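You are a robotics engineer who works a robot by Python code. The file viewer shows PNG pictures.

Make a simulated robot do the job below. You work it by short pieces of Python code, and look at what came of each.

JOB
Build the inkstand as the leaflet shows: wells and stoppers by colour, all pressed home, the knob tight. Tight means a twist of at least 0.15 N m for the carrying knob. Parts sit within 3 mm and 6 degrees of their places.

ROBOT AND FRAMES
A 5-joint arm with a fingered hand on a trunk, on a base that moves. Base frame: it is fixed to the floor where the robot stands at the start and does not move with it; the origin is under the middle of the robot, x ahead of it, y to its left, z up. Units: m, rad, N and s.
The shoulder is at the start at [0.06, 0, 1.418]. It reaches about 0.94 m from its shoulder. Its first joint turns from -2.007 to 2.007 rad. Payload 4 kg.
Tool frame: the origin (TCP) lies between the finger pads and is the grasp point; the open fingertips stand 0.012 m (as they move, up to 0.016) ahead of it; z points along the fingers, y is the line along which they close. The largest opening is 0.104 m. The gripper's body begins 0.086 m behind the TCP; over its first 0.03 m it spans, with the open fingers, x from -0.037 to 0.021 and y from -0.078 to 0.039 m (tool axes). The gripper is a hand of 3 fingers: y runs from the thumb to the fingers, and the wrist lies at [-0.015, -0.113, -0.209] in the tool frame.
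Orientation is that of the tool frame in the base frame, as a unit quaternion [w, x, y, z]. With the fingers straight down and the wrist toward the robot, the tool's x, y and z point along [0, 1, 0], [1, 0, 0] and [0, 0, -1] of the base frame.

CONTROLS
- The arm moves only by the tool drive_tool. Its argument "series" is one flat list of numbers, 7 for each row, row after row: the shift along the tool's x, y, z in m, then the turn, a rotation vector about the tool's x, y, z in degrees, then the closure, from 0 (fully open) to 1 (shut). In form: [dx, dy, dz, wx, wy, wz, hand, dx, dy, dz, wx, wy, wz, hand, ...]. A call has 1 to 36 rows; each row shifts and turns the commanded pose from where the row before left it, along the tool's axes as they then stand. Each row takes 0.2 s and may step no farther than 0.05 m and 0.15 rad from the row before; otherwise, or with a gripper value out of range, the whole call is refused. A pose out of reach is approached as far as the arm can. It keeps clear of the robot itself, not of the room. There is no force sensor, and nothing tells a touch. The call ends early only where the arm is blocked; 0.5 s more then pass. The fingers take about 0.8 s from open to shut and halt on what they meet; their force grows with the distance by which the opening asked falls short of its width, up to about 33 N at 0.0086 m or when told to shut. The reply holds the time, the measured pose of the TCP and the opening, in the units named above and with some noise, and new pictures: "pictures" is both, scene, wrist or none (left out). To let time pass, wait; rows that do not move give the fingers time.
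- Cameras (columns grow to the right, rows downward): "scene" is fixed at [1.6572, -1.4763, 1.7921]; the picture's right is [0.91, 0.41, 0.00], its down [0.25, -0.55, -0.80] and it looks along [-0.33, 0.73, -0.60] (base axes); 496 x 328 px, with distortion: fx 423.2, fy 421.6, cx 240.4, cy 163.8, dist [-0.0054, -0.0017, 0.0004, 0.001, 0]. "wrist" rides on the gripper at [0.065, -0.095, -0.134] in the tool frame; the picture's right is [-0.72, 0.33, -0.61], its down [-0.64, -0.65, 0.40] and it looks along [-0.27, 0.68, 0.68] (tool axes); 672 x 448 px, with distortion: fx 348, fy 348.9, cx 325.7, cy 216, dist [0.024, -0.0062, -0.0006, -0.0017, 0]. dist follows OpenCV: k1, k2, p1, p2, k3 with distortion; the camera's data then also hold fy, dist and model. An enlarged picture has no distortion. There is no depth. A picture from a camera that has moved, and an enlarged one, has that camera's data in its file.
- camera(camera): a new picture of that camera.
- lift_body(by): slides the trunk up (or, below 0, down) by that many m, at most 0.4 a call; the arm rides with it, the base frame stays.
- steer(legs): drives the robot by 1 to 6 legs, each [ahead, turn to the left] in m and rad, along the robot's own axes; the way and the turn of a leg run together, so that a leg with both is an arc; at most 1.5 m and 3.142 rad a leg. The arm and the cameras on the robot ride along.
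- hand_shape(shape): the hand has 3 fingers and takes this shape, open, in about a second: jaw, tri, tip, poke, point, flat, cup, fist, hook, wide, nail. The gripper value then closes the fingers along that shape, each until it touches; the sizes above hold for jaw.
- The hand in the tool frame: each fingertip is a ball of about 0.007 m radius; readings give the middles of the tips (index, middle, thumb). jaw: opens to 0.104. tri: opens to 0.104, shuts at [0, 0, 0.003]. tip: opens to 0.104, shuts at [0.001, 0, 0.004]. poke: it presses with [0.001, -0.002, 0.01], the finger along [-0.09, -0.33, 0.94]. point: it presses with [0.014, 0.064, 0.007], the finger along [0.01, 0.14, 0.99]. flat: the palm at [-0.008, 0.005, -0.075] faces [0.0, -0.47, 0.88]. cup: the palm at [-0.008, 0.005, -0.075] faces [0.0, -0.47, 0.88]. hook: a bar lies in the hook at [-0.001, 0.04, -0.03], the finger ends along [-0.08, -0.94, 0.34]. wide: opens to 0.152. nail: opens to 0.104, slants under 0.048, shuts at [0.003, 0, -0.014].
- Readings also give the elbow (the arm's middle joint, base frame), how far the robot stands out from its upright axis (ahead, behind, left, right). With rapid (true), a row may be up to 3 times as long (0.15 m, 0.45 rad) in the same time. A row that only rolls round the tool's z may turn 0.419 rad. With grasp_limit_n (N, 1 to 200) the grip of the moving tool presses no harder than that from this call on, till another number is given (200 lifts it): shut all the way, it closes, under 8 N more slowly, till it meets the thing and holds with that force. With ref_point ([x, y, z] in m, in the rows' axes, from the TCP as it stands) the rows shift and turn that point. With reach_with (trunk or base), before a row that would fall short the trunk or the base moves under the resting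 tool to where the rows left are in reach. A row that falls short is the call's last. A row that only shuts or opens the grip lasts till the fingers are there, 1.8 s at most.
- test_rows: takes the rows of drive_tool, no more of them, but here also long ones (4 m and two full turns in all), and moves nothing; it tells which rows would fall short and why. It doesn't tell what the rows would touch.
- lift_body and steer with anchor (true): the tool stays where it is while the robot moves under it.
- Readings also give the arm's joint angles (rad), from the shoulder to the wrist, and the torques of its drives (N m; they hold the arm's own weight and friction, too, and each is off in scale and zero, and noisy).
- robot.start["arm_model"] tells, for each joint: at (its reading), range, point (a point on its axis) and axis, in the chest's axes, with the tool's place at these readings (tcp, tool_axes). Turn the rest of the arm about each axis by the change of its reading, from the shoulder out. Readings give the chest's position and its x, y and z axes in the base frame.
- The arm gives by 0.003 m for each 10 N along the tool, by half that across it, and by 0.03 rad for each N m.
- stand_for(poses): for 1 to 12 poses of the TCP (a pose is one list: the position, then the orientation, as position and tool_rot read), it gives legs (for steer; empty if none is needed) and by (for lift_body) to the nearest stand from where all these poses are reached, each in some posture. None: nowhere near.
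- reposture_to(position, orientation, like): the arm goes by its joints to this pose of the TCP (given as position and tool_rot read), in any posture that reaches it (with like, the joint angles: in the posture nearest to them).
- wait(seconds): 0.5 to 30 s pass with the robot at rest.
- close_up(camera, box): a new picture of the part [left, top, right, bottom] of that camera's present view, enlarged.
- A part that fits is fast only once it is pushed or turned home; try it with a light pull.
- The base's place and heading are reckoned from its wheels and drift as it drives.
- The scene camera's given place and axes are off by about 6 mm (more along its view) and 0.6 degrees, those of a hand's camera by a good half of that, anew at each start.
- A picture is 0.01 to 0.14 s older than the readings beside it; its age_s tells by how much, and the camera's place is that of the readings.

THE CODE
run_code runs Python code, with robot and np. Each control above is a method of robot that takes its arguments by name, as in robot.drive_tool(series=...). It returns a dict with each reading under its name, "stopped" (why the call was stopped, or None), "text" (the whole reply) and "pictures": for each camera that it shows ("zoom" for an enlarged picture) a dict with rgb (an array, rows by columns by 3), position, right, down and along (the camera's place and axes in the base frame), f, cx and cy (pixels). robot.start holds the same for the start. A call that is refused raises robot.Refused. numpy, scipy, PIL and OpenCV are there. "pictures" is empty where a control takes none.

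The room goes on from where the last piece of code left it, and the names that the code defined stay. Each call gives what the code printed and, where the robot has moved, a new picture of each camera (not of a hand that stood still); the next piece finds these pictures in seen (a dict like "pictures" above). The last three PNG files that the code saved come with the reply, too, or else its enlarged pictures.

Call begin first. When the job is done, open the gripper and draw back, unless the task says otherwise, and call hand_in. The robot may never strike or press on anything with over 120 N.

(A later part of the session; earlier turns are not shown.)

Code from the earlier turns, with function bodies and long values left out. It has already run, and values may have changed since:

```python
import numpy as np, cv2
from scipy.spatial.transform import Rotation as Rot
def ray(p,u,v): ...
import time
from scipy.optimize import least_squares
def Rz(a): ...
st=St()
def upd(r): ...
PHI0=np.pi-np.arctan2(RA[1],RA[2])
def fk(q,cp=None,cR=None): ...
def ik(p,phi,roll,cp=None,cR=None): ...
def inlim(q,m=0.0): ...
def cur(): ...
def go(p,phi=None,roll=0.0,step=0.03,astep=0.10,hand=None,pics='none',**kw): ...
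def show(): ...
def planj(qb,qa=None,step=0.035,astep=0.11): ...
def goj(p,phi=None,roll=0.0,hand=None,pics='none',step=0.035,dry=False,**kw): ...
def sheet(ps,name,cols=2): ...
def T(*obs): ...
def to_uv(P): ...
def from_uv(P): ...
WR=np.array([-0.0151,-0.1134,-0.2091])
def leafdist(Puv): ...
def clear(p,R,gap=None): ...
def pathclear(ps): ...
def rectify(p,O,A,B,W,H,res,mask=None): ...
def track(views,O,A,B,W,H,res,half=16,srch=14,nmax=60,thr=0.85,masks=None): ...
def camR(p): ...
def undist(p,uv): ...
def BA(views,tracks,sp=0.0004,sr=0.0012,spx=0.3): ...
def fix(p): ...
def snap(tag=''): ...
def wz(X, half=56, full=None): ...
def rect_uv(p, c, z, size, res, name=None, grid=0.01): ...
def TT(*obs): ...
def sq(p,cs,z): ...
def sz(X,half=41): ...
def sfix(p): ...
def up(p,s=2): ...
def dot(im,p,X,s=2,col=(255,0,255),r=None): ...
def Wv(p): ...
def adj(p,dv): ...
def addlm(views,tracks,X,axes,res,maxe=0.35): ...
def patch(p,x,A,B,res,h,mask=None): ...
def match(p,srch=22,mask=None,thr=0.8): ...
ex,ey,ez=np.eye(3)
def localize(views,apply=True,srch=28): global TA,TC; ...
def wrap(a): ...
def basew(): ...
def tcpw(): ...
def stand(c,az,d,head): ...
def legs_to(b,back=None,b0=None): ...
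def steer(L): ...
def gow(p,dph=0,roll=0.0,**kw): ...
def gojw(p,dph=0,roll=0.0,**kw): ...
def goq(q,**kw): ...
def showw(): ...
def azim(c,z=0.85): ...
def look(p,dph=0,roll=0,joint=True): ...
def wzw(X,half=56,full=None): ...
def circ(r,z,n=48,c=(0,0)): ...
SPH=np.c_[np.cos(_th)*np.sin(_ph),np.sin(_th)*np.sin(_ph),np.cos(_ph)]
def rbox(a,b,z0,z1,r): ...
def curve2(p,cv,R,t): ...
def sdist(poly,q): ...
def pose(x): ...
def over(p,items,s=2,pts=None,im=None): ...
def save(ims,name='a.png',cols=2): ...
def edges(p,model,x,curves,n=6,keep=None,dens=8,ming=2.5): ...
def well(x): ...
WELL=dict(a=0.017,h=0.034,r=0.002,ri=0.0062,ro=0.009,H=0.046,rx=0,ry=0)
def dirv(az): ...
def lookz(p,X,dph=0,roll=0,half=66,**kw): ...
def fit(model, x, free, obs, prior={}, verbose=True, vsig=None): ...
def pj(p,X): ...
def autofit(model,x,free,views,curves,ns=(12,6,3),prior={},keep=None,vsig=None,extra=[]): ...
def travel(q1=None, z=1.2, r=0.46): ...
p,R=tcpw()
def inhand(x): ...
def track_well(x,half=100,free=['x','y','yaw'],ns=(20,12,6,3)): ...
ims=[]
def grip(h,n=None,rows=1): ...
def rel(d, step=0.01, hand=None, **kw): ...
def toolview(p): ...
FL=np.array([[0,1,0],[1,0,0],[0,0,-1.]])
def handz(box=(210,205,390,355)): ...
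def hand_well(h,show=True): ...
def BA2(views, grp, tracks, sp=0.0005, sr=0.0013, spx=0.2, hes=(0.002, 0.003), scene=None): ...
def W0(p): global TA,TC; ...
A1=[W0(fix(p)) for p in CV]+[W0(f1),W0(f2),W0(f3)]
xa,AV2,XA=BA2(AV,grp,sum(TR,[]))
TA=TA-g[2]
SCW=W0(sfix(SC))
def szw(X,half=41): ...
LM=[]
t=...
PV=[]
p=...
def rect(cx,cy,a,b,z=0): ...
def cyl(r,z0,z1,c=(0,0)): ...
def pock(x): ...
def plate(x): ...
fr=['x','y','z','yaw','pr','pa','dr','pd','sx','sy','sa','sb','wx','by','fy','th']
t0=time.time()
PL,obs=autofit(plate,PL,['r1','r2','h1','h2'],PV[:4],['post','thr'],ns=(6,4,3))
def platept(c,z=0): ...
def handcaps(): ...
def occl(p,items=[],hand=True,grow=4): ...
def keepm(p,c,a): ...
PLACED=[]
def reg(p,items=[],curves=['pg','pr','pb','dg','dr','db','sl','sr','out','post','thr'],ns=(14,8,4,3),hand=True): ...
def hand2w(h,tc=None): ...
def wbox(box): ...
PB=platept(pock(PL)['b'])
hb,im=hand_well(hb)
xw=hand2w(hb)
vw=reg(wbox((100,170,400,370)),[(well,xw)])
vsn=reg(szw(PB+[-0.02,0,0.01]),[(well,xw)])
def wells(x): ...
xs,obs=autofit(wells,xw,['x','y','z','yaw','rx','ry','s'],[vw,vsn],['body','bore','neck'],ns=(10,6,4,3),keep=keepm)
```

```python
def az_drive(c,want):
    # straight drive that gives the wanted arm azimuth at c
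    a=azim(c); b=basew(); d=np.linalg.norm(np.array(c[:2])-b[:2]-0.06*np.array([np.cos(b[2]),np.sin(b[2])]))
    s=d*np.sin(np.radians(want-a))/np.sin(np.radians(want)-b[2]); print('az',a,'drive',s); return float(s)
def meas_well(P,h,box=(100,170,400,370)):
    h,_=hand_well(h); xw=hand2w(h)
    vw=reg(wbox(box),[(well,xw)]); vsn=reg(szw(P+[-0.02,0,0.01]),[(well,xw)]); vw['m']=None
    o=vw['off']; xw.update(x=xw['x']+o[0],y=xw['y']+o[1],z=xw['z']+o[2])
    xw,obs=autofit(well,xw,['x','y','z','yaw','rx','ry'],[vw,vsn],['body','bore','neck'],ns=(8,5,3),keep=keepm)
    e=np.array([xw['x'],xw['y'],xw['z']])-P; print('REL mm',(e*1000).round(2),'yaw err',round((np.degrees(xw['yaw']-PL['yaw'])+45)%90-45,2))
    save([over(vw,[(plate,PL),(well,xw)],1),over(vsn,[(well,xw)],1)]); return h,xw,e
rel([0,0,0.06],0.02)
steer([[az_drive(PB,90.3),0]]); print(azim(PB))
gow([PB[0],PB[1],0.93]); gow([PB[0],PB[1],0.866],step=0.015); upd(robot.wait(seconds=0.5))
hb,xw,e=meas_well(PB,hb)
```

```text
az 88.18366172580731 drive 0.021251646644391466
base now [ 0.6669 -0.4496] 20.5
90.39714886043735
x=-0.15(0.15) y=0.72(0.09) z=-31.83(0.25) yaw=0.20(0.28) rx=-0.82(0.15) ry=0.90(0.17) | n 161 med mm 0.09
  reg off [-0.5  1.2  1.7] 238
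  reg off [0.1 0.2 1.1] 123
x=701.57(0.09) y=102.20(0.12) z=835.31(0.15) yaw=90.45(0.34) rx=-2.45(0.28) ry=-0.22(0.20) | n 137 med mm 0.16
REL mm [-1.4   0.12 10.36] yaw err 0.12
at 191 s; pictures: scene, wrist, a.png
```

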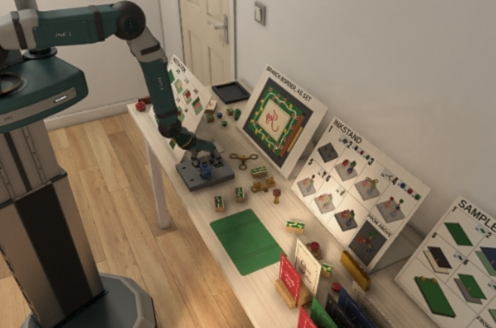

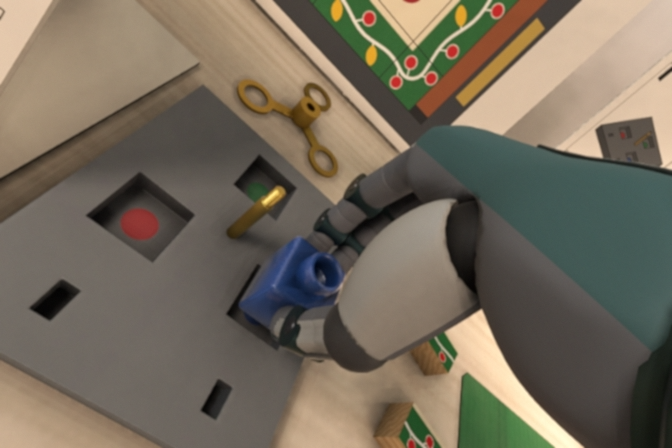

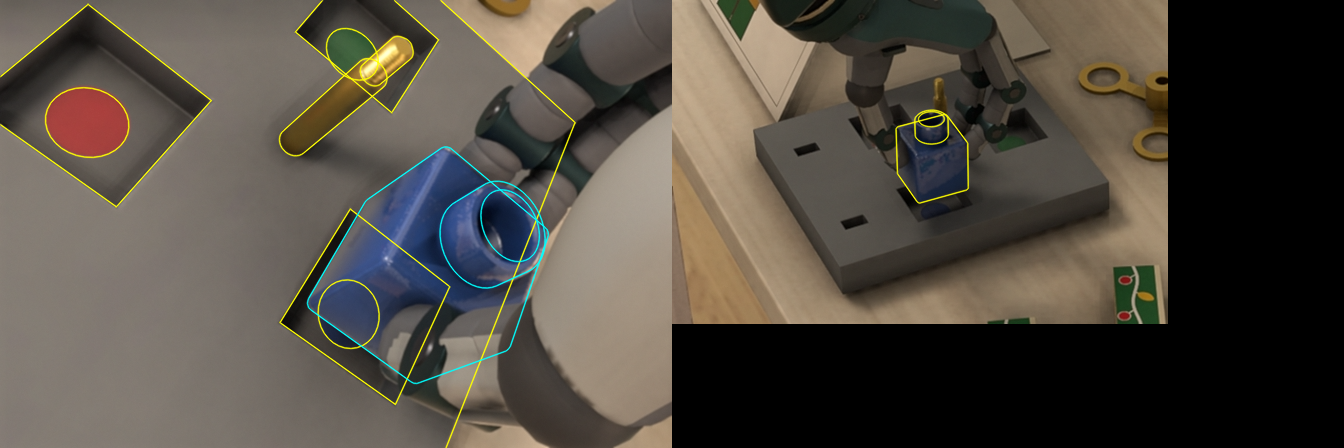

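```python
def meas_well(P,h,box=(100,170,400,370)):
    h,_=hand_well(h); xw=hand2w(h)
    vw=reg(wbox(box),[(well,xw)]); vsn=reg(szw(P+[-0.02,0,0.01]),[(well,xw)]); vw['m']=None
    o=vw['off']; xw.update(x=xw['x']+o[0],y=xw['y']+o[1],z=xw['z']+o[2])
    e0=np.array([xw['x'],xw['y'],xw['z']])-P; print('wrist only',(e0*1000).round(2),'tilt',np.degrees([xw['rx'],xw['ry']]).round(1))
    xw,obs=autofit(well,xw,['x','y','z'],[vw,vsn],['body','bore','neck'],ns=(6,4,3),keep=keepm)
    e=np.array([xw['x'],xw['y'],xw['z']])-P; print('REL mm',(e*1000).round(2),'yaw err',round((np.degrees(xw['yaw']-PL['yaw'])+45)%90-45,2))
    save([over(vw,[(plate,PL),(well,xw)],1),over(vsn,[(well,xw)],1)]); return h,xw,e
rel([0.0013,0.0002,-0.007]); upd(robot.wait(seconds=0.5)); showw()
hb,xw,e=meas_well(PB,hb)
```

```text
tcp [0.7033 0.1039 0.8597] yaw_y 90.29 z [ 0.0019  0.0007 -1.    ] q [-1.213  1.464  1.559 -0.527 -0.002] gap 0.0277 tau [  0.09 -21.44  -4.39  -1.1    0.1 ] chest z 1.4177
x=-0.10(0.15) y=0.70(0.09) z=-32.01(0.26) yaw=0.22(0.29) rx=-0.75(0.15) ry=1.00(0.17) | n 161 med mm 0.1
  reg off [ 0.2 -0.   0.2] 223
  reg off [0.  0.2 1. ] 110
wrist only [-0.19  1.68  2.91] tilt [-1.  -0.9]
x=702.81(0.06) y=102.48(0.09) z=828.92(0.13) | n 149 med mm 0.1
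REL mm [-0.16  0.39  3.97] yaw err 0.17
at 193 s; pictures: scene, wrist, a.png
```

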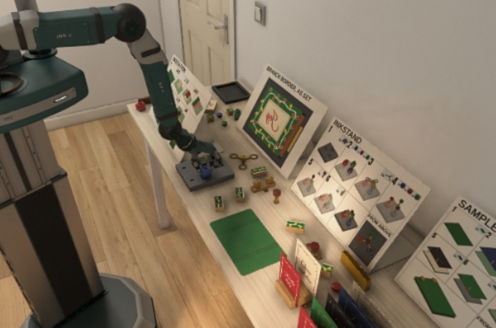

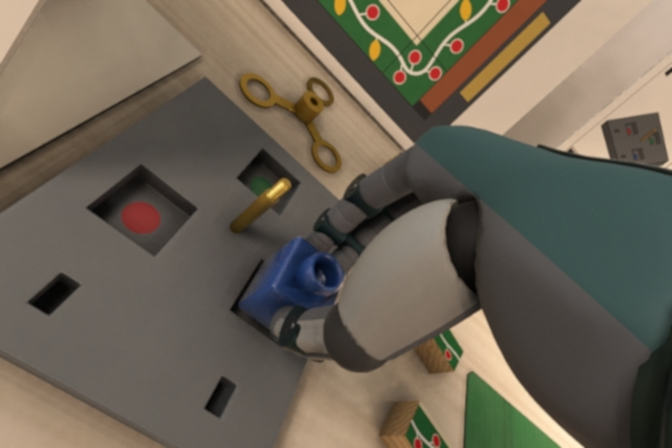

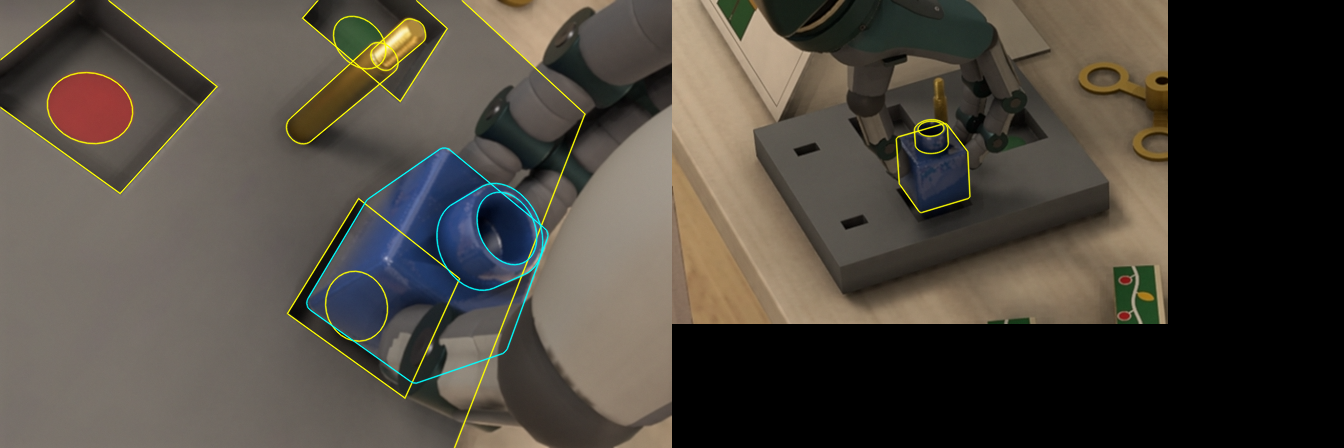

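```python
def down(n,dz=0.002,fmax=8,dxy=(0,0),tau0=None):
    t0=st.tau.copy() if tau0 is None else tau0; z0=st.p[2]; rr=np.linalg.norm((st.p-st.cp-0.06*st.cR[:,0])[:2])
    for i in range(n):
        rel([dxy[0] if i==0 else 0,dxy[1] if i==0 else 0,-dz]); F=(st.tau[1]-t0[1])/rr
        print('cmd %.1f got %.1f F %.1f'%(-dz*(i+1)*1000,(st.p[2]-z0)*1000,F),'tcp',(tcpw()[0]*1000).round(1),'dtau',(st.tau-t0).round(2),'gap',st.gap)
        if F>fmax or st.r['stopped']: break
    return t0
tau0=down(5,0.002,dxy=(0.0001,-0.0005))
hb,xw,e=meas_well(PB,hb)
```

```text
cmd -2.0 got -2.3 F -1.7 tcp [704.1 101.3 857.4] dtau [ 0.4  -0.93  0.88 -0.11 -0.04] gap 0.0277
cmd -4.0 got -3.3 F 0.5 tcp [703.  102.3 856.4] dtau [-0.37  0.25  0.05 -0.07  0.01] gap 0.0275
cmd -6.0 got -4.5 F 0.4 tcp [704.  102.8 855.2] dtau [ 0.04  0.22  0.33 -0.11 -0.02] gap 0.027
cmd -8.0 got -6.9 F 0.4 tcp [702.7 101.9 852.8] dtau [-0.55  0.19 -0.02 -0.16 -0.01] gap 0.0271
cmd -10.0 got -9.4 F 1.2 tcp [703.9 102.2 850.3] dtau [-0.28  0.62  0.27  0.03 -0.01] gap 0.0271
x=0.77(0.18) y=0.47(0.10) z=-31.84(0.29) yaw=0.21(0.31) rx=-0.94(0.15) ry=-0.44(0.19) | n 156 med mm 0.12
  reg off [0.6 1.6 1.8] 187
  reg off [0.  0.2 1. ] 92
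wrist only [ 1.12  2.53 -4.69] tilt [ 0.5 -1. ]
x=703.53(0.10) y=103.51(0.19) z=819.62(0.21) | n 99 med mm 0.17
REL mm [ 0.56  1.42 -5.32] yaw err 0.16
at 195 s; pictures: scene, wrist, a.png
```

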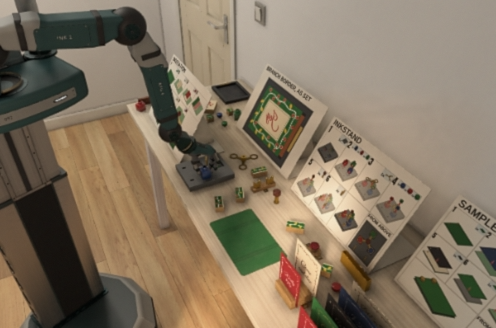

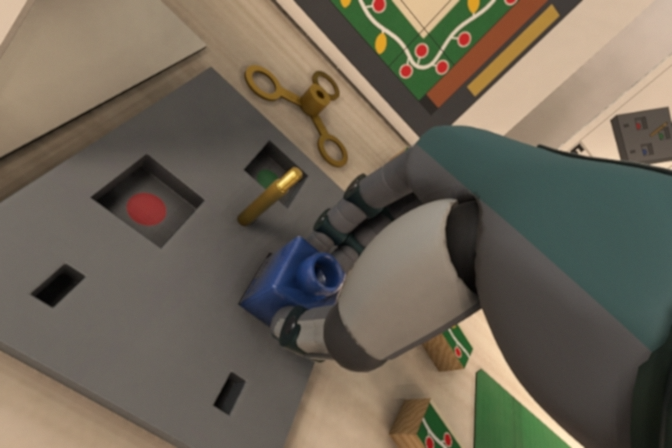

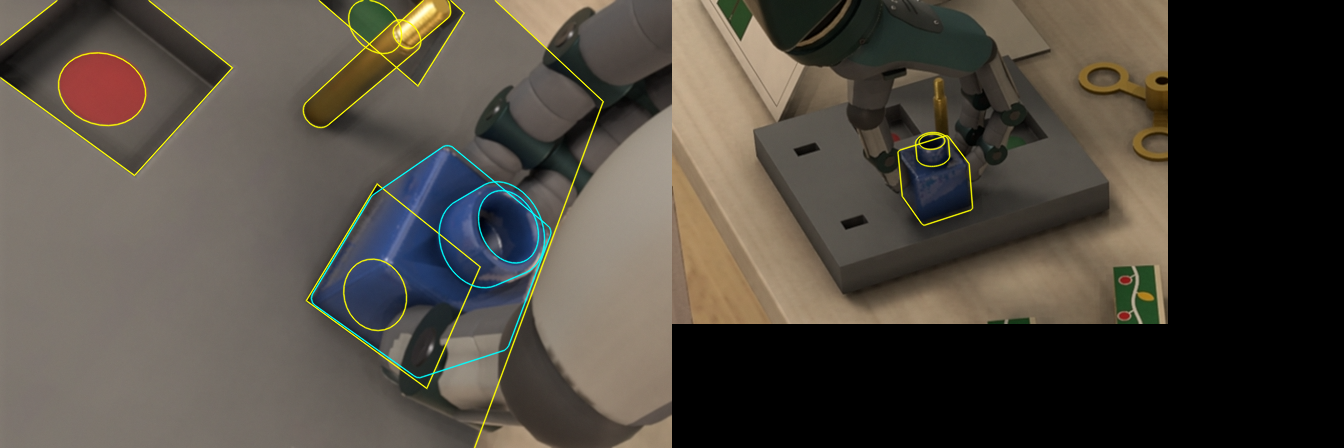

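```python
grip(1.0,25)
down(8,0.002,fmax=20,tau0=tau0); print(st.tips)
hb,xw,e=meas_well(PB,hb)
```

```text
cmd -2.0 got -2.2 F -0.2 tcp [704.  101.5 848.1] dtau [-0.02 -0.12 -0.02 -0.05 -0.04] gap 0.0233
cmd -4.0 got -3.9 F 1.0 tcp [703.4 103.5 846.4] dtau [-0.17  0.55  0.12 -0.14 -0.01] gap 0.0233
cmd -6.0 got -5.7 F 0.3 tcp [704.7 102.8 844.6] dtau [-0.79  0.16  0.77  0.13 -0.01] gap 0.0233
cmd -8.0 got -6.2 F 2.8 tcp [704.8 102.9 844.1] dtau [-0.44  1.51  1.04  0.45 -0.08] gap 0.0234
cmd -10.0 got -6.6 F 7.7 tcp [704.8 102.8 843.7] dtau [-1.09  4.11  1.12  0.95 -0.05] gap 0.0235
cmd -12.0 got -7.0 F 12.9 tcp [704.9 102.6 843.3] dtau [ 0.84  6.84  2.57  1.72 -0.2 ] gap 0.0235
cmd -14.0 got -6.1 F 18.0 tcp [704.1 103.1 844.2] dtau [ 0.17  9.57  3.45  2.07 -0.24] gap 0.0239
cmd -16.0 got -6.3 F 19.1 tcp [704.1 103.1 844. ] dtau [ 0.08 10.13  4.2   2.43 -0.19] gap 0.0242
[[ 0.006   0.0184  0.003 ]
 [-0.0107  0.0186  0.0024]
 [ 0.001  -0.022   0.0038]]
x=-0.79(0.27) y=1.21(0.15) z=-29.67(0.29) yaw=1.99(0.47) rx=-0.29(0.18) ry=0.10(0.22) | n 138 med mm 0.11
  reg off [0.2 1.1 0.3] 157
  reg off [0.  0.2 1. ] 88
wrist only [  0.21   1.47 -10.31] tilt [ 0.2 -0.4]
x=703.54(0.11) y=104.08(0.19) z=812.18(0.21) | n 96 med mm 0.24
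REL mm [  0.57   1.99 -12.77] yaw err 1.95
at 200 s; pictures: scene, wrist, a.png
```

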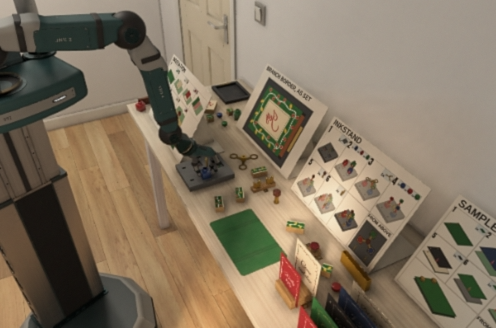

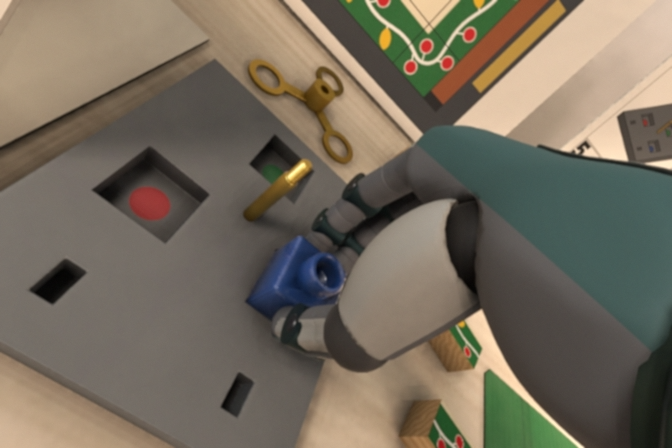

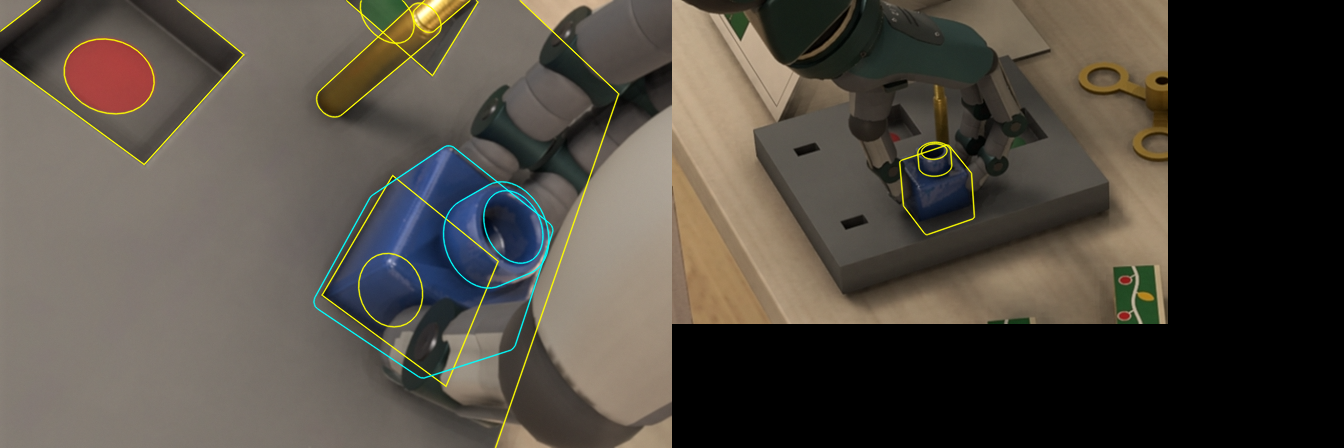

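```python
def pull(n,dz=0.001,fmax=4,tau0=None):
    z0=st.p[2]; rr=np.linalg.norm((st.p-st.cp-0.06*st.cR[:,0])[:2])
    for i in range(n):
        rel([0,0,dz]); F=(st.tau[1]-tau0[1])/rr
        print('cmd %.1f got %.1f F %.1f'%(dz*(i+1)*1000,(st.p[2]-z0)*1000,F),'tcp',(tcpw()[0]*1000).round(1),'dtau',(st.tau-tau0).round(2),'gap',st.gap)
        if F<-fmax or st.r['stopped']: break
pull(7,0.002,4,tau0)
hb,xw,e=meas_well(PB,hb)
```

```text
cmd 2.0 got -1.8 F 15.4 tcp [703.6 103.5 842.2] dtau [-0.8   8.24  3.61  2.08 -0.08] gap 0.0242
cmd 4.0 got -1.6 F 9.9 tcp [703.6 103.5 842.4] dtau [-0.22  5.32  2.59  1.31 -0.06] gap 0.0238
cmd 6.0 got -1.3 F 5.7 tcp [703.6 103.5 842.7] dtau [-0.16  3.07  2.12  0.66 -0.04] gap 0.024
cmd 8.0 got -0.5 F 2.0 tcp [704.6 102.4 843.5] dtau [ 0.79  1.06  1.5   0.22 -0.13] gap 0.0239
cmd 10.0 got 0.2 F 1.5 tcp [704.1 102.6 844.2] dtau [ 0.57  0.83  0.3   0.1  -0.14] gap 0.0239
cmd 12.0 got 3.0 F 0.5 tcp [703.9 101.4 847. ] dtau [ 0.1   0.29  0.91  0.04 -0.08] gap 0.0239
cmd 14.0 got 5.7 F 0.4 tcp [703.6 102.6 849.7] dtau [ 0.    0.24  0.53  0.08 -0.09] gap 0.0236
x=1.97(0.19) y=-0.53(0.11) z=-32.38(0.30) yaw=0.24(0.35) rx=-1.35(0.17) ry=-1.74(0.21) | n 155 med mm 0.15
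  reg off [0.6 0.1 0.6] 180
  reg off [0.1 0.2 1. ] 93
wrist only [ 1.76  2.71 -6.98] tilt [ 1.9 -1.3]
x=703.51(0.08) y=103.78(0.12) z=817.49(0.17) | n 138 med mm 0.19
REL mm [ 0.55  1.7  -7.45] yaw err 0.2
at 203 s; pictures: scene, wrist, a.png
```

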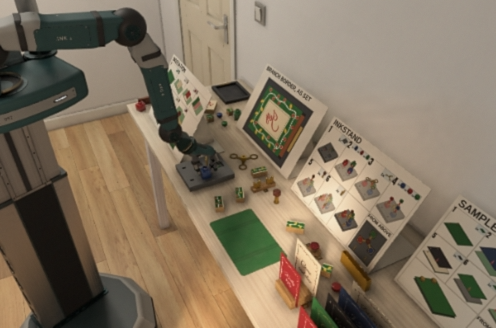

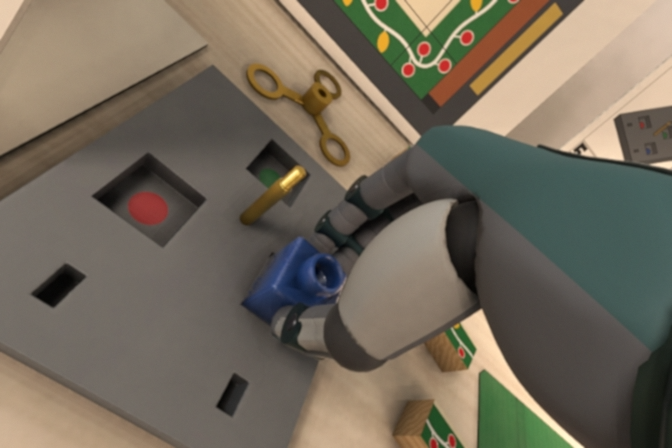

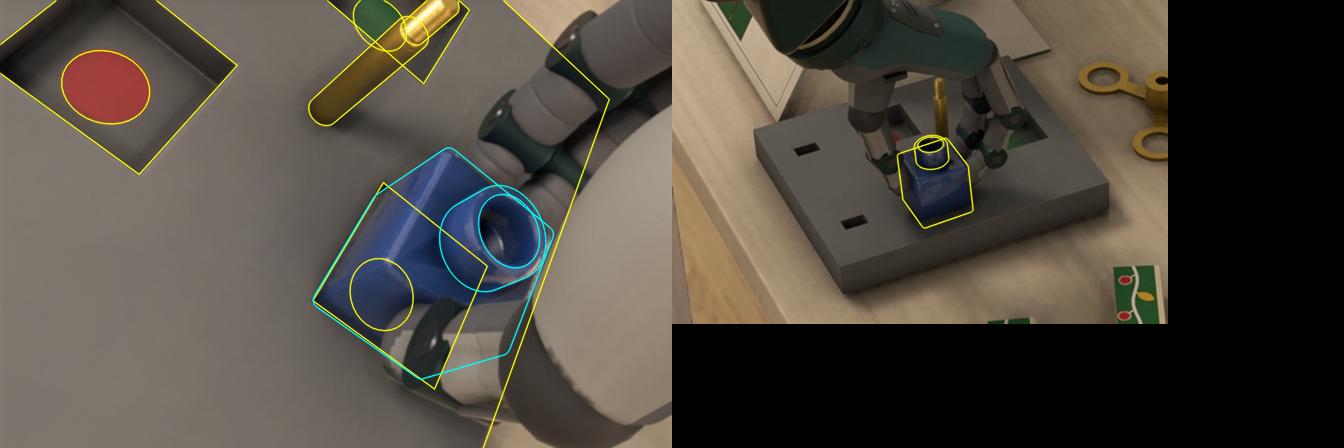

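```python
grip(1.0,33)
rel([0,-0.0005,-0.004]); down(10,0.002,fmax=28,tau0=tau0); upd(robot.wait(seconds=1)); print(st.tips)
zz=szw(PB+[0,0,0.015]); 
pull(11,0.002,4,tau0)
z2=szw(PB+[0,0,0.015]); 
x0=dict(WELL,x=PB[0],y=PB[1],z=PB[2]-0.012,yaw=PL['yaw'])
for z in (zz,z2): z['off']=np.array([0,0.0002,0.001])
save([over(zz,[(well,x0)],2),over(z2,[(well,x0)],2)])
```

```text
cmd -2.0 got -1.5 F 7.4 tcp [703.4 104.  845.4] dtau [1.13 3.99 2.2  1.09 0.01] gap 0.0227
cmd -4.0 got -3.2 F 11.7 tcp [702.  103.8 843.7] dtau [ 0.93  6.29  4.23  1.72 -0.07] gap 0.0227
cmd -6.0 got -3.4 F 14.6 tcp [702.1 103.9 843.5] dtau [ 1.11  7.81  4.28  2.04 -0.02] gap 0.0227
cmd -8.0 got -3.7 F 17.8 tcp [702.  104.  843.2] dtau [-0.98  9.52  4.09  2.49 -0.09] gap 0.0227
cmd -10.0 got -2.7 F 21.6 tcp [702.5 103.9 844.2] dtau [ 0.74 11.59  4.53  2.86 -0.1 ] gap 0.0227
cmd -12.0 got -2.9 F 25.0 tcp [702.8 103.9 844. ] dtau [ 3.16 13.43  5.96  3.21 -0.32] gap 0.0228
cmd -14.0 got -5.3 F 28.4 tcp [702.3 103.4 841.6] dtau [ 1.98 15.24  5.41  3.67 -0.27] gap 0.0231
[[ 0.0006  0.0186  0.0028]
 [-0.0111  0.0181  0.0029]
 [-0.0008 -0.0227  0.0033]]
cmd 2.0 got 0.2 F 24.0 tcp [702.3 103.5 841.8] dtau [ 2.13 12.89  5.13  3.11 -0.22] gap 0.0232
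cmd 4.0 got 0.4 F 21.5 tcp [702.3 103.4 842. ] dtau [ 1.35 11.57  4.52  2.79 -0.12] gap 0.0232
cmd 6.0 got 1.6 F 17.1 tcp [703.5 103.3 843.2] dtau [ 2.94  9.22  4.82  2.41 -0.2 ] gap 0.023
cmd 8.0 got 1.8 F 13.8 tcp [703.3 103.3 843.4] dtau [ 0.49  7.4   4.63  2.13 -0.13] gap 0.023
cmd 10.0 got 2.0 F 11.1 tcp [703.3 103.2 843.6] dtau [ 0.74  5.99  3.34  1.64 -0.02] gap 0.023
cmd 12.0 got 0.9 F 6.4 tcp [701.2 103.6 842.5] dtau [ 0.59  3.45  3.42  1.19 -0.11] gap 0.023
cmd 14.0 got 1.4 F 2.0 tcp [701.2 103.4 843. ] dtau [ 0.12  1.05  2.93  0.9  -0.03] gap 0.0231
cmd 16.0 got 4.4 F 1.7 tcp [703.2 103.8 846. ] dtau [-0.13  0.89  3.45  0.66  0.07] gap 0.0231
cmd 18.0 got 4.6 F 0.9 tcp [703.3 103.9 846.2] dtau [ 0.87  0.5   1.6   0.61 -0.02] gap 0.0231
cmd 20.0 got 8.1 F -0.3 tcp [703.  103.9 849.7] dtau [ 0.32 -0.14  2.51  0.73  0.03] gap 0.0231
cmd 22.0 got 10.5 F 0.9 tcp [702.3 102.2 852.1] dtau [-0.03  0.46  3.    0.67  0.01] gap 0.0231
at 214 s; pictures: scene, wrist, a.png
```

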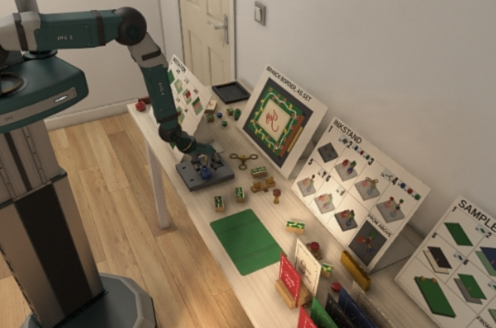

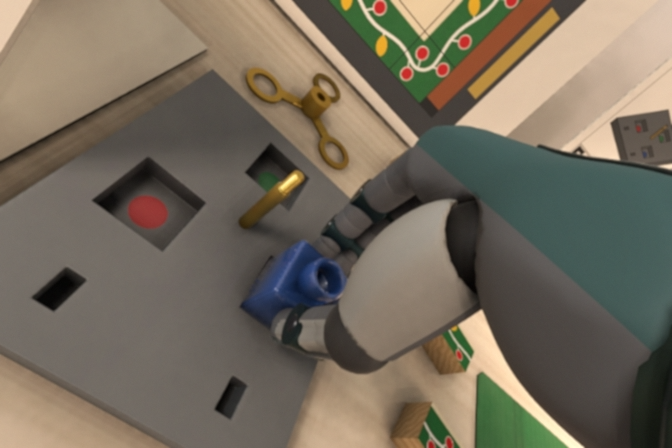

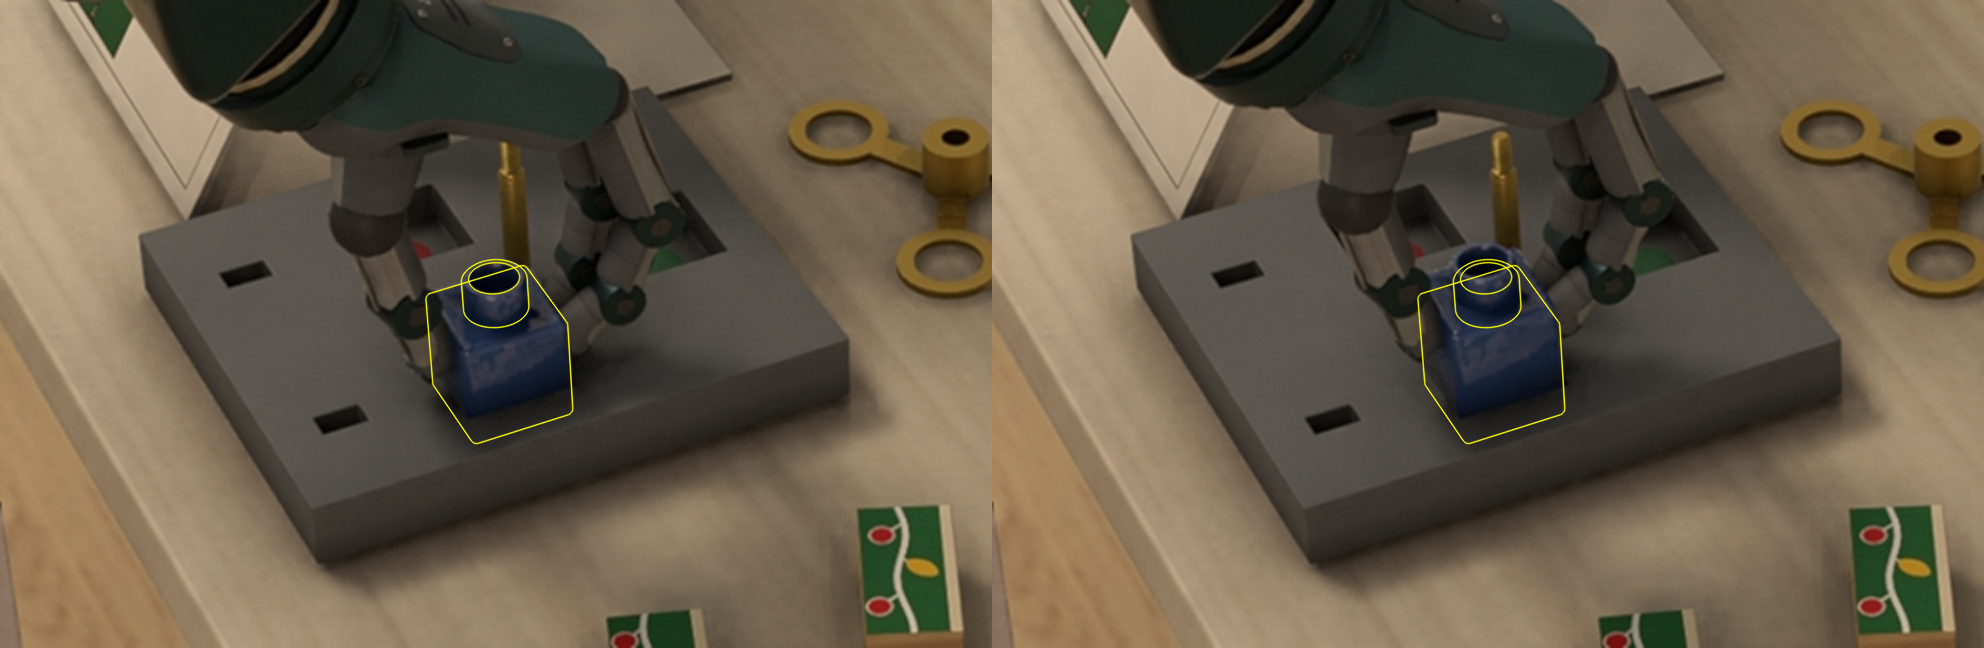

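```python
grip(1.0,12)
down(8,0.002,fmax=6,tau0=tau0)
rel([0,0,0.002])
grip(0.55); print(st.gap)
rel([0,0,0.09],0.015); upd(robot.wait(seconds=0.5))
vw=reg(wbox((60,200,360,400))); vsn=reg(szw(PB+[-0.02,0,0.01])); vw['m']=None
x1,obs=autofit(well,x0,['x','y','z','yaw'],[vw,vsn],['bore','neck','body'],ns=(5,3),keep=keepm); print((np.array([x1['x'],x1['y'],x1['z']])-PB)*1000)
PLACED=[(well,x0)]
save([over(vw,[(plate,PL),(well,x0)],1),over(vsn,[(well,x0)],1)])
```

```text
cmd -2.0 got 0.0 F 4.6 tcp [704.  103.6 851. ] dtau [-0.1   2.44  2.32  1.   -0.07] gap 0.0263
cmd -4.0 got -2.9 F 5.7 tcp [704.9 103.6 848.1] dtau [ 0.41  3.02  2.7   1.17 -0.07] gap 0.0259
cmd -6.0 got -4.2 F 5.7 tcp [703.7 103.1 846.8] dtau [ 0.22  3.04  2.83  1.14 -0.04] gap 0.0259
cmd -8.0 got -7.0 F 5.7 tcp [704.8 103.  844. ] dtau [ 0.16  3.04  2.75  1.1  -0.11] gap 0.026
cmd -10.0 got -7.3 F 8.2 tcp [705.  103.2 843.7] dtau [-0.84  4.35  2.92  1.3  -0.06] gap 0.026
0.0462
  reg off [1.1 1.  1. ] 293
  reg off [-0.   0.2  1.1] 187
x=702.99(0.07) y=101.49(0.10) z=812.91(0.20) yaw=1.18(0.43) | n 132 med mm 0.21
[  0.0208  -0.6008 -12.0317]
at 221 s; pictures: scene, wrist, a.png
```

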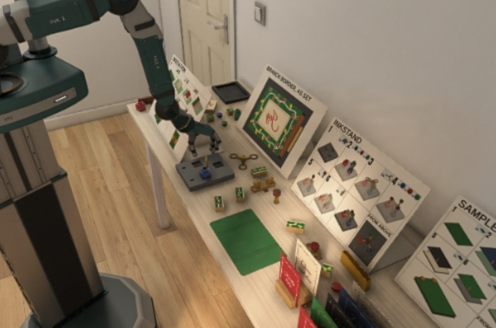

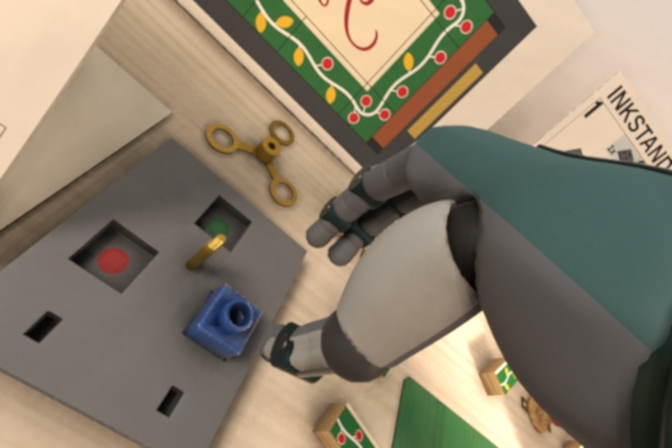

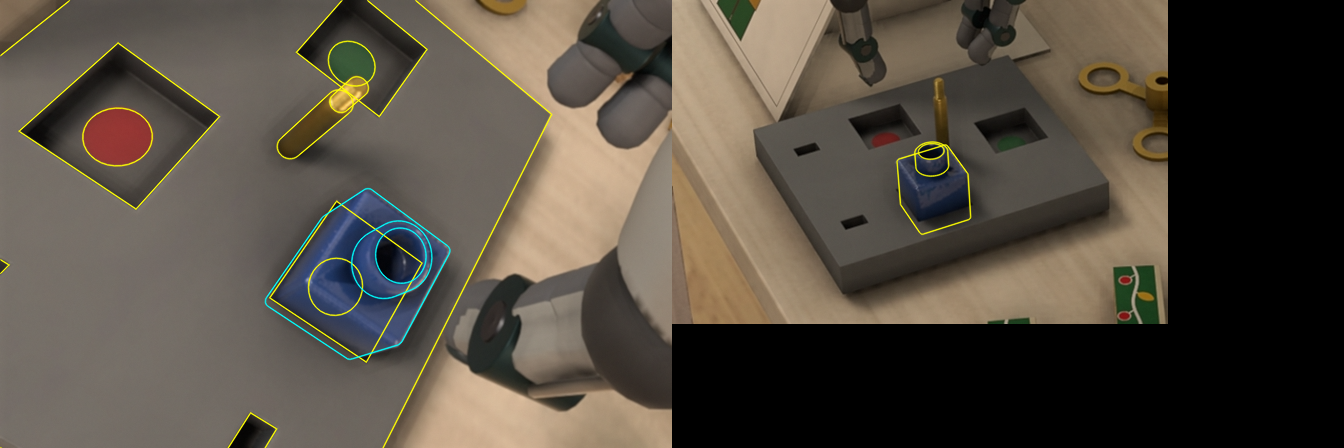

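```python
def toolplane(p,u,v,x=0,tc=None):
    t,R=tcpw() if tc is None else tc; o,d=ray(p,u,v); o=o+p.get('off',0); o=R.T@(o-t);d=R.T@d; return o+d*(x-o[0])/d[0]
def toolimg(p,x=0,tc=None,res=0.00025,y=(-0.08,0.08),z=(-0.11,0.03)):
    t,R=tcpw() if tc is None else tc; W=int((y[1]-y[0])/res);H=int((z[1]-z[0])/res)
    im,_=rectify(p,t+R@[x,y[0],z[0]]-p.get('off',0),R[:,1],R[:,2],W,H,res); im=np.clip(im*1.5,0,255).astype('u1'); ov=im.copy()
    for g in np.arange(-0.12,0.12,0.01):
        k=int(round((g-y[0])/res)); cv2.line(ov,(k,0),(k,H),(0,255,255),1); cv2.putText(im,'%d'%round(g*1000),(k+1,10),0,.33,(0,0,255),1)
        k=int(round((g-z[0])/res)); cv2.line(ov,(0,k),(W,k),(0,255,255),1); cv2.putText(im,'%d'%round(g*1000),(1,k-1),0,.33,(0,0,255),1)
    return cv2.addWeighted(ov,.2,im,.8,0)
gow([0.85,0.0,1.0]); gojw([1.0,-0.10,1.2],-25); 
ims=[]
for h in (0.62,0.78):
    grip(h); upd(robot.wait(seconds=0.5)); p=szw(tcpw()[0]+tcpw()[1]@[0,0,-0.045],55); ims.append(toolimg(p)); print(st.gap,st.tips.ravel())
t,R=tcpw(); print('view dir in tool',R.T@(t-p['position'])/np.linalg.norm(t-p['position']))
save(ims)
```

```text
Traceback (most recent call last):
  File "code56", line 11, in <module>
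    gow([0.85,0.0,1.0]); gojw([1.0,-0.10,1.2],-25);
                         ~~~~^^^^^^^^^^^^^^^^^^^^^
  File "code24", line 17, in gojw
    def gojw(p,dph=0,roll=0.0,**kw): return goj(from_uv(p)[0],PHI0+np.radians(dph),roll,**kw)
                                            ~~~^^^^^^^^^^^^^^^^^^^^^^^^^^^^^^^^^^^^^^^^^^^^^^
  File "code10", line 10, in goj
    if not inlim(q): raise Exception('limit %s'%q)
                     ^^^^^^^^^^^^^^^^^^^^^^^^^^^^^
Exception: limit [-0.4751  0.5107  2.616  -1.0672  0.    ]
at 223 s; pictures: scene, wrist
```

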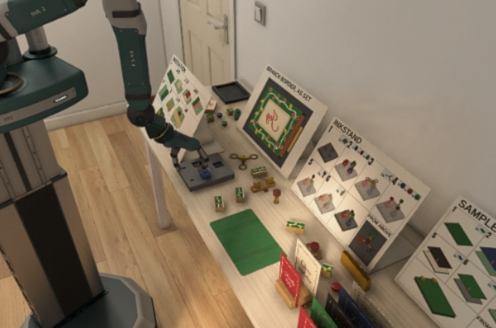

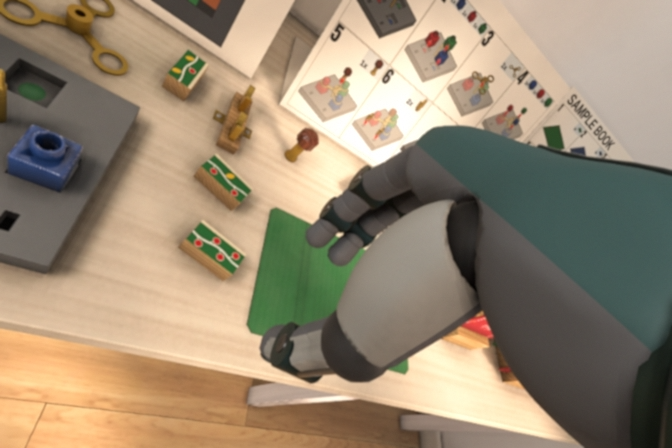

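```python
best=[]
P=np.array([0.85,0.10,1.1]); dv=P-SCW['position']; dv/=np.linalg.norm(dv)
for dph in range(-40,41,5):
    for ro in np.arange(-1.5,1.5,0.05):
        q=ik(from_uv(P)[0],PHI0+np.radians(dph),ro)
        if inlim(q,0.02): R=Rz(-TA)@fk(q)[1]; best.append((R[:,0]@dv,dph,ro))
best.sort(); print(best[-1]); _,dph,ro=best[-1]
print(pathclear(planj(ik(from_uv(P)[0],PHI0+np.radians(dph),ro))))
gojw(P,dph,ro)
ims=[]
for h in (0.62,0.78):
    grip(h); upd(robot.wait(seconds=0.5)); p=szw(tcpw()[0]+tcpw()[1]@[0,0,-0.045],55); ims.append(toolimg(p)); print(st.gap,st.tips.ravel())
t,R=tcpw(); print('view dir in tool',R.T@(t-p['position'])/np.linalg.norm(t-p['position']))
save(ims)
p=szw(tcpw()[0]+tcpw()[1]@[0,-0.05,-0.12],110); save(toolimg(p,res=0.0005,y=(-0.2,0.1),z=(-0.32,0.03)),'b.png')
```

```text
(np.float64(0.9650432886709531), -40, np.float64(-0.5499999999999992))
[0.2675 0.1896]
0.0403 [ 0.0065  0.0256  0.0043 -0.0103  0.0268  0.0041 -0.0004 -0.0271  0.0014]
0.0251 [ 0.006   0.0173  0.0042 -0.0113  0.0192  0.0041  0.0008 -0.0191  0.0016]
view dir in tool [0.9647 0.1603 0.2088]
at 230 s; pictures: scene, wrist, a.png, b.png
```

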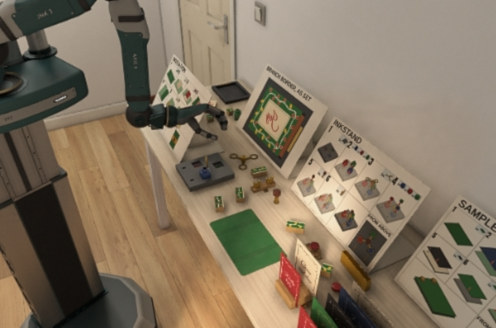

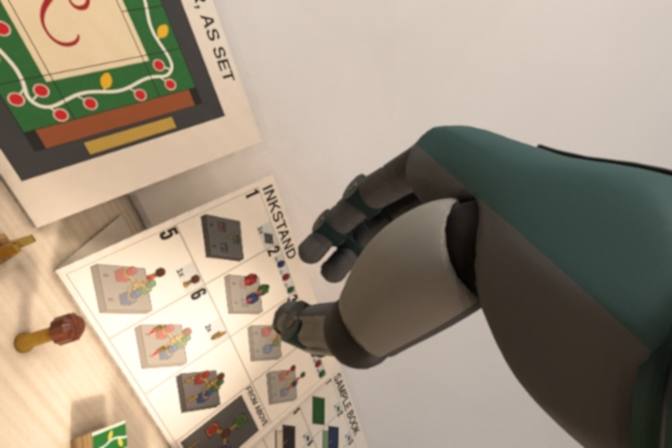

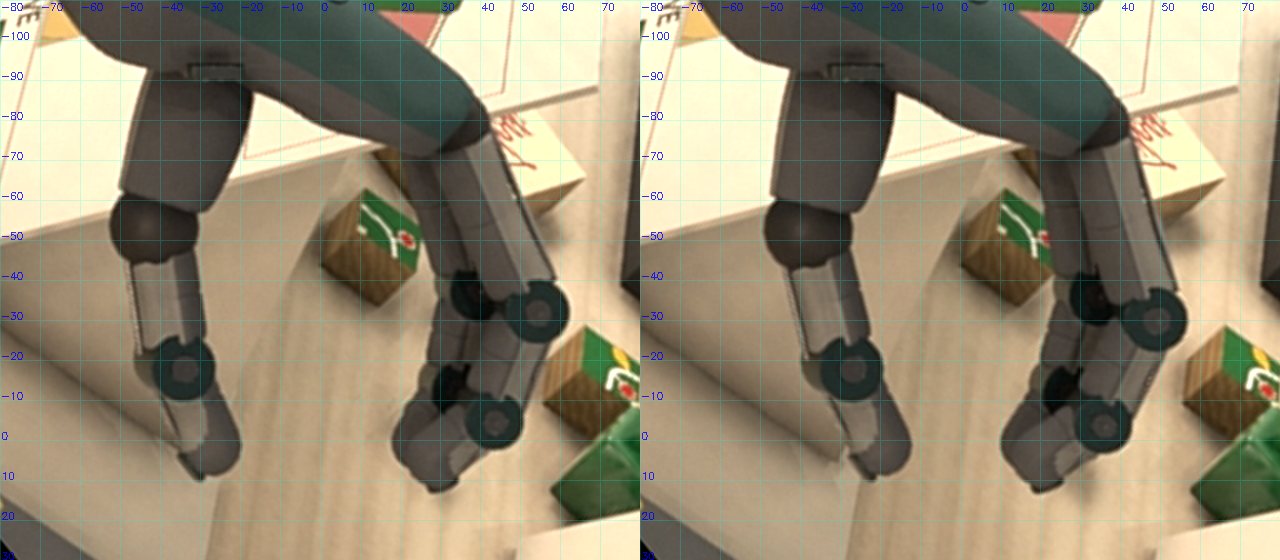

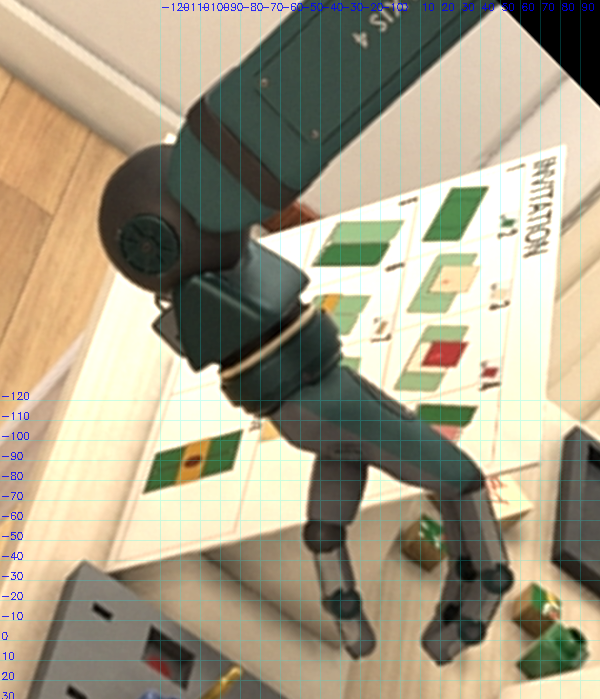

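```python
for nm,lo,hi in (('inv',0,144),('br',144,290),('ink',290,450)):
    Pl=np.array([L['X'] for L in LM[lo:hi]]); A_=np.c_[np.ones(len(Pl)),Pl[:,0]-Pl[:,0].mean(),Pl[:,2]-0.803]
    co=least_squares(lambda c:A_@c-Pl[:,1],[0.05,0,.57],loss='cauchy',f_scale=0.0005).x; print(nm,co)
def leafimg(p,u0,v0):
    res=0.001; O=np.array([u0,v0+0.577*0.30,1.103]); B=-np.array([0,0.577,1]); B/=np.linalg.norm(B)
    im,_=rectify(p,O,ex,B,500,380,res); im=im.copy()
    for g in np.arange(0,500,50): cv2.line(im,(g,0),(g,380),(0,255,255),1); cv2.putText(im,'%d'%(u0*1000+g),(g+1,10),0,.35,(0,0,255),1)
    for z in (1.1,1.05,0.803): k=int((1.103-z)/0.866/res); cv2.line(im,(0,k),(500,k),(0,255,255),1); cv2.putText(im,'%.3f'%z,(1,k+10),0,.35,(0,0,255),1)
    return im
save([leafimg(AV2[len(A1)+3],0.1,0.048),leafimg(AV2[6],0.1,0.048),leafimg(AV2[5],0.37,0.36),leafimg(AV2[len(A1)],0.37,0.36)])
```

```text
inv [ 0.0487 -0.0075  0.5776]
br [0.3635 0.0039 0.5778]
ink [ 0.3498 -0.006   0.5773]
at 230 s; pictures: a.png
```

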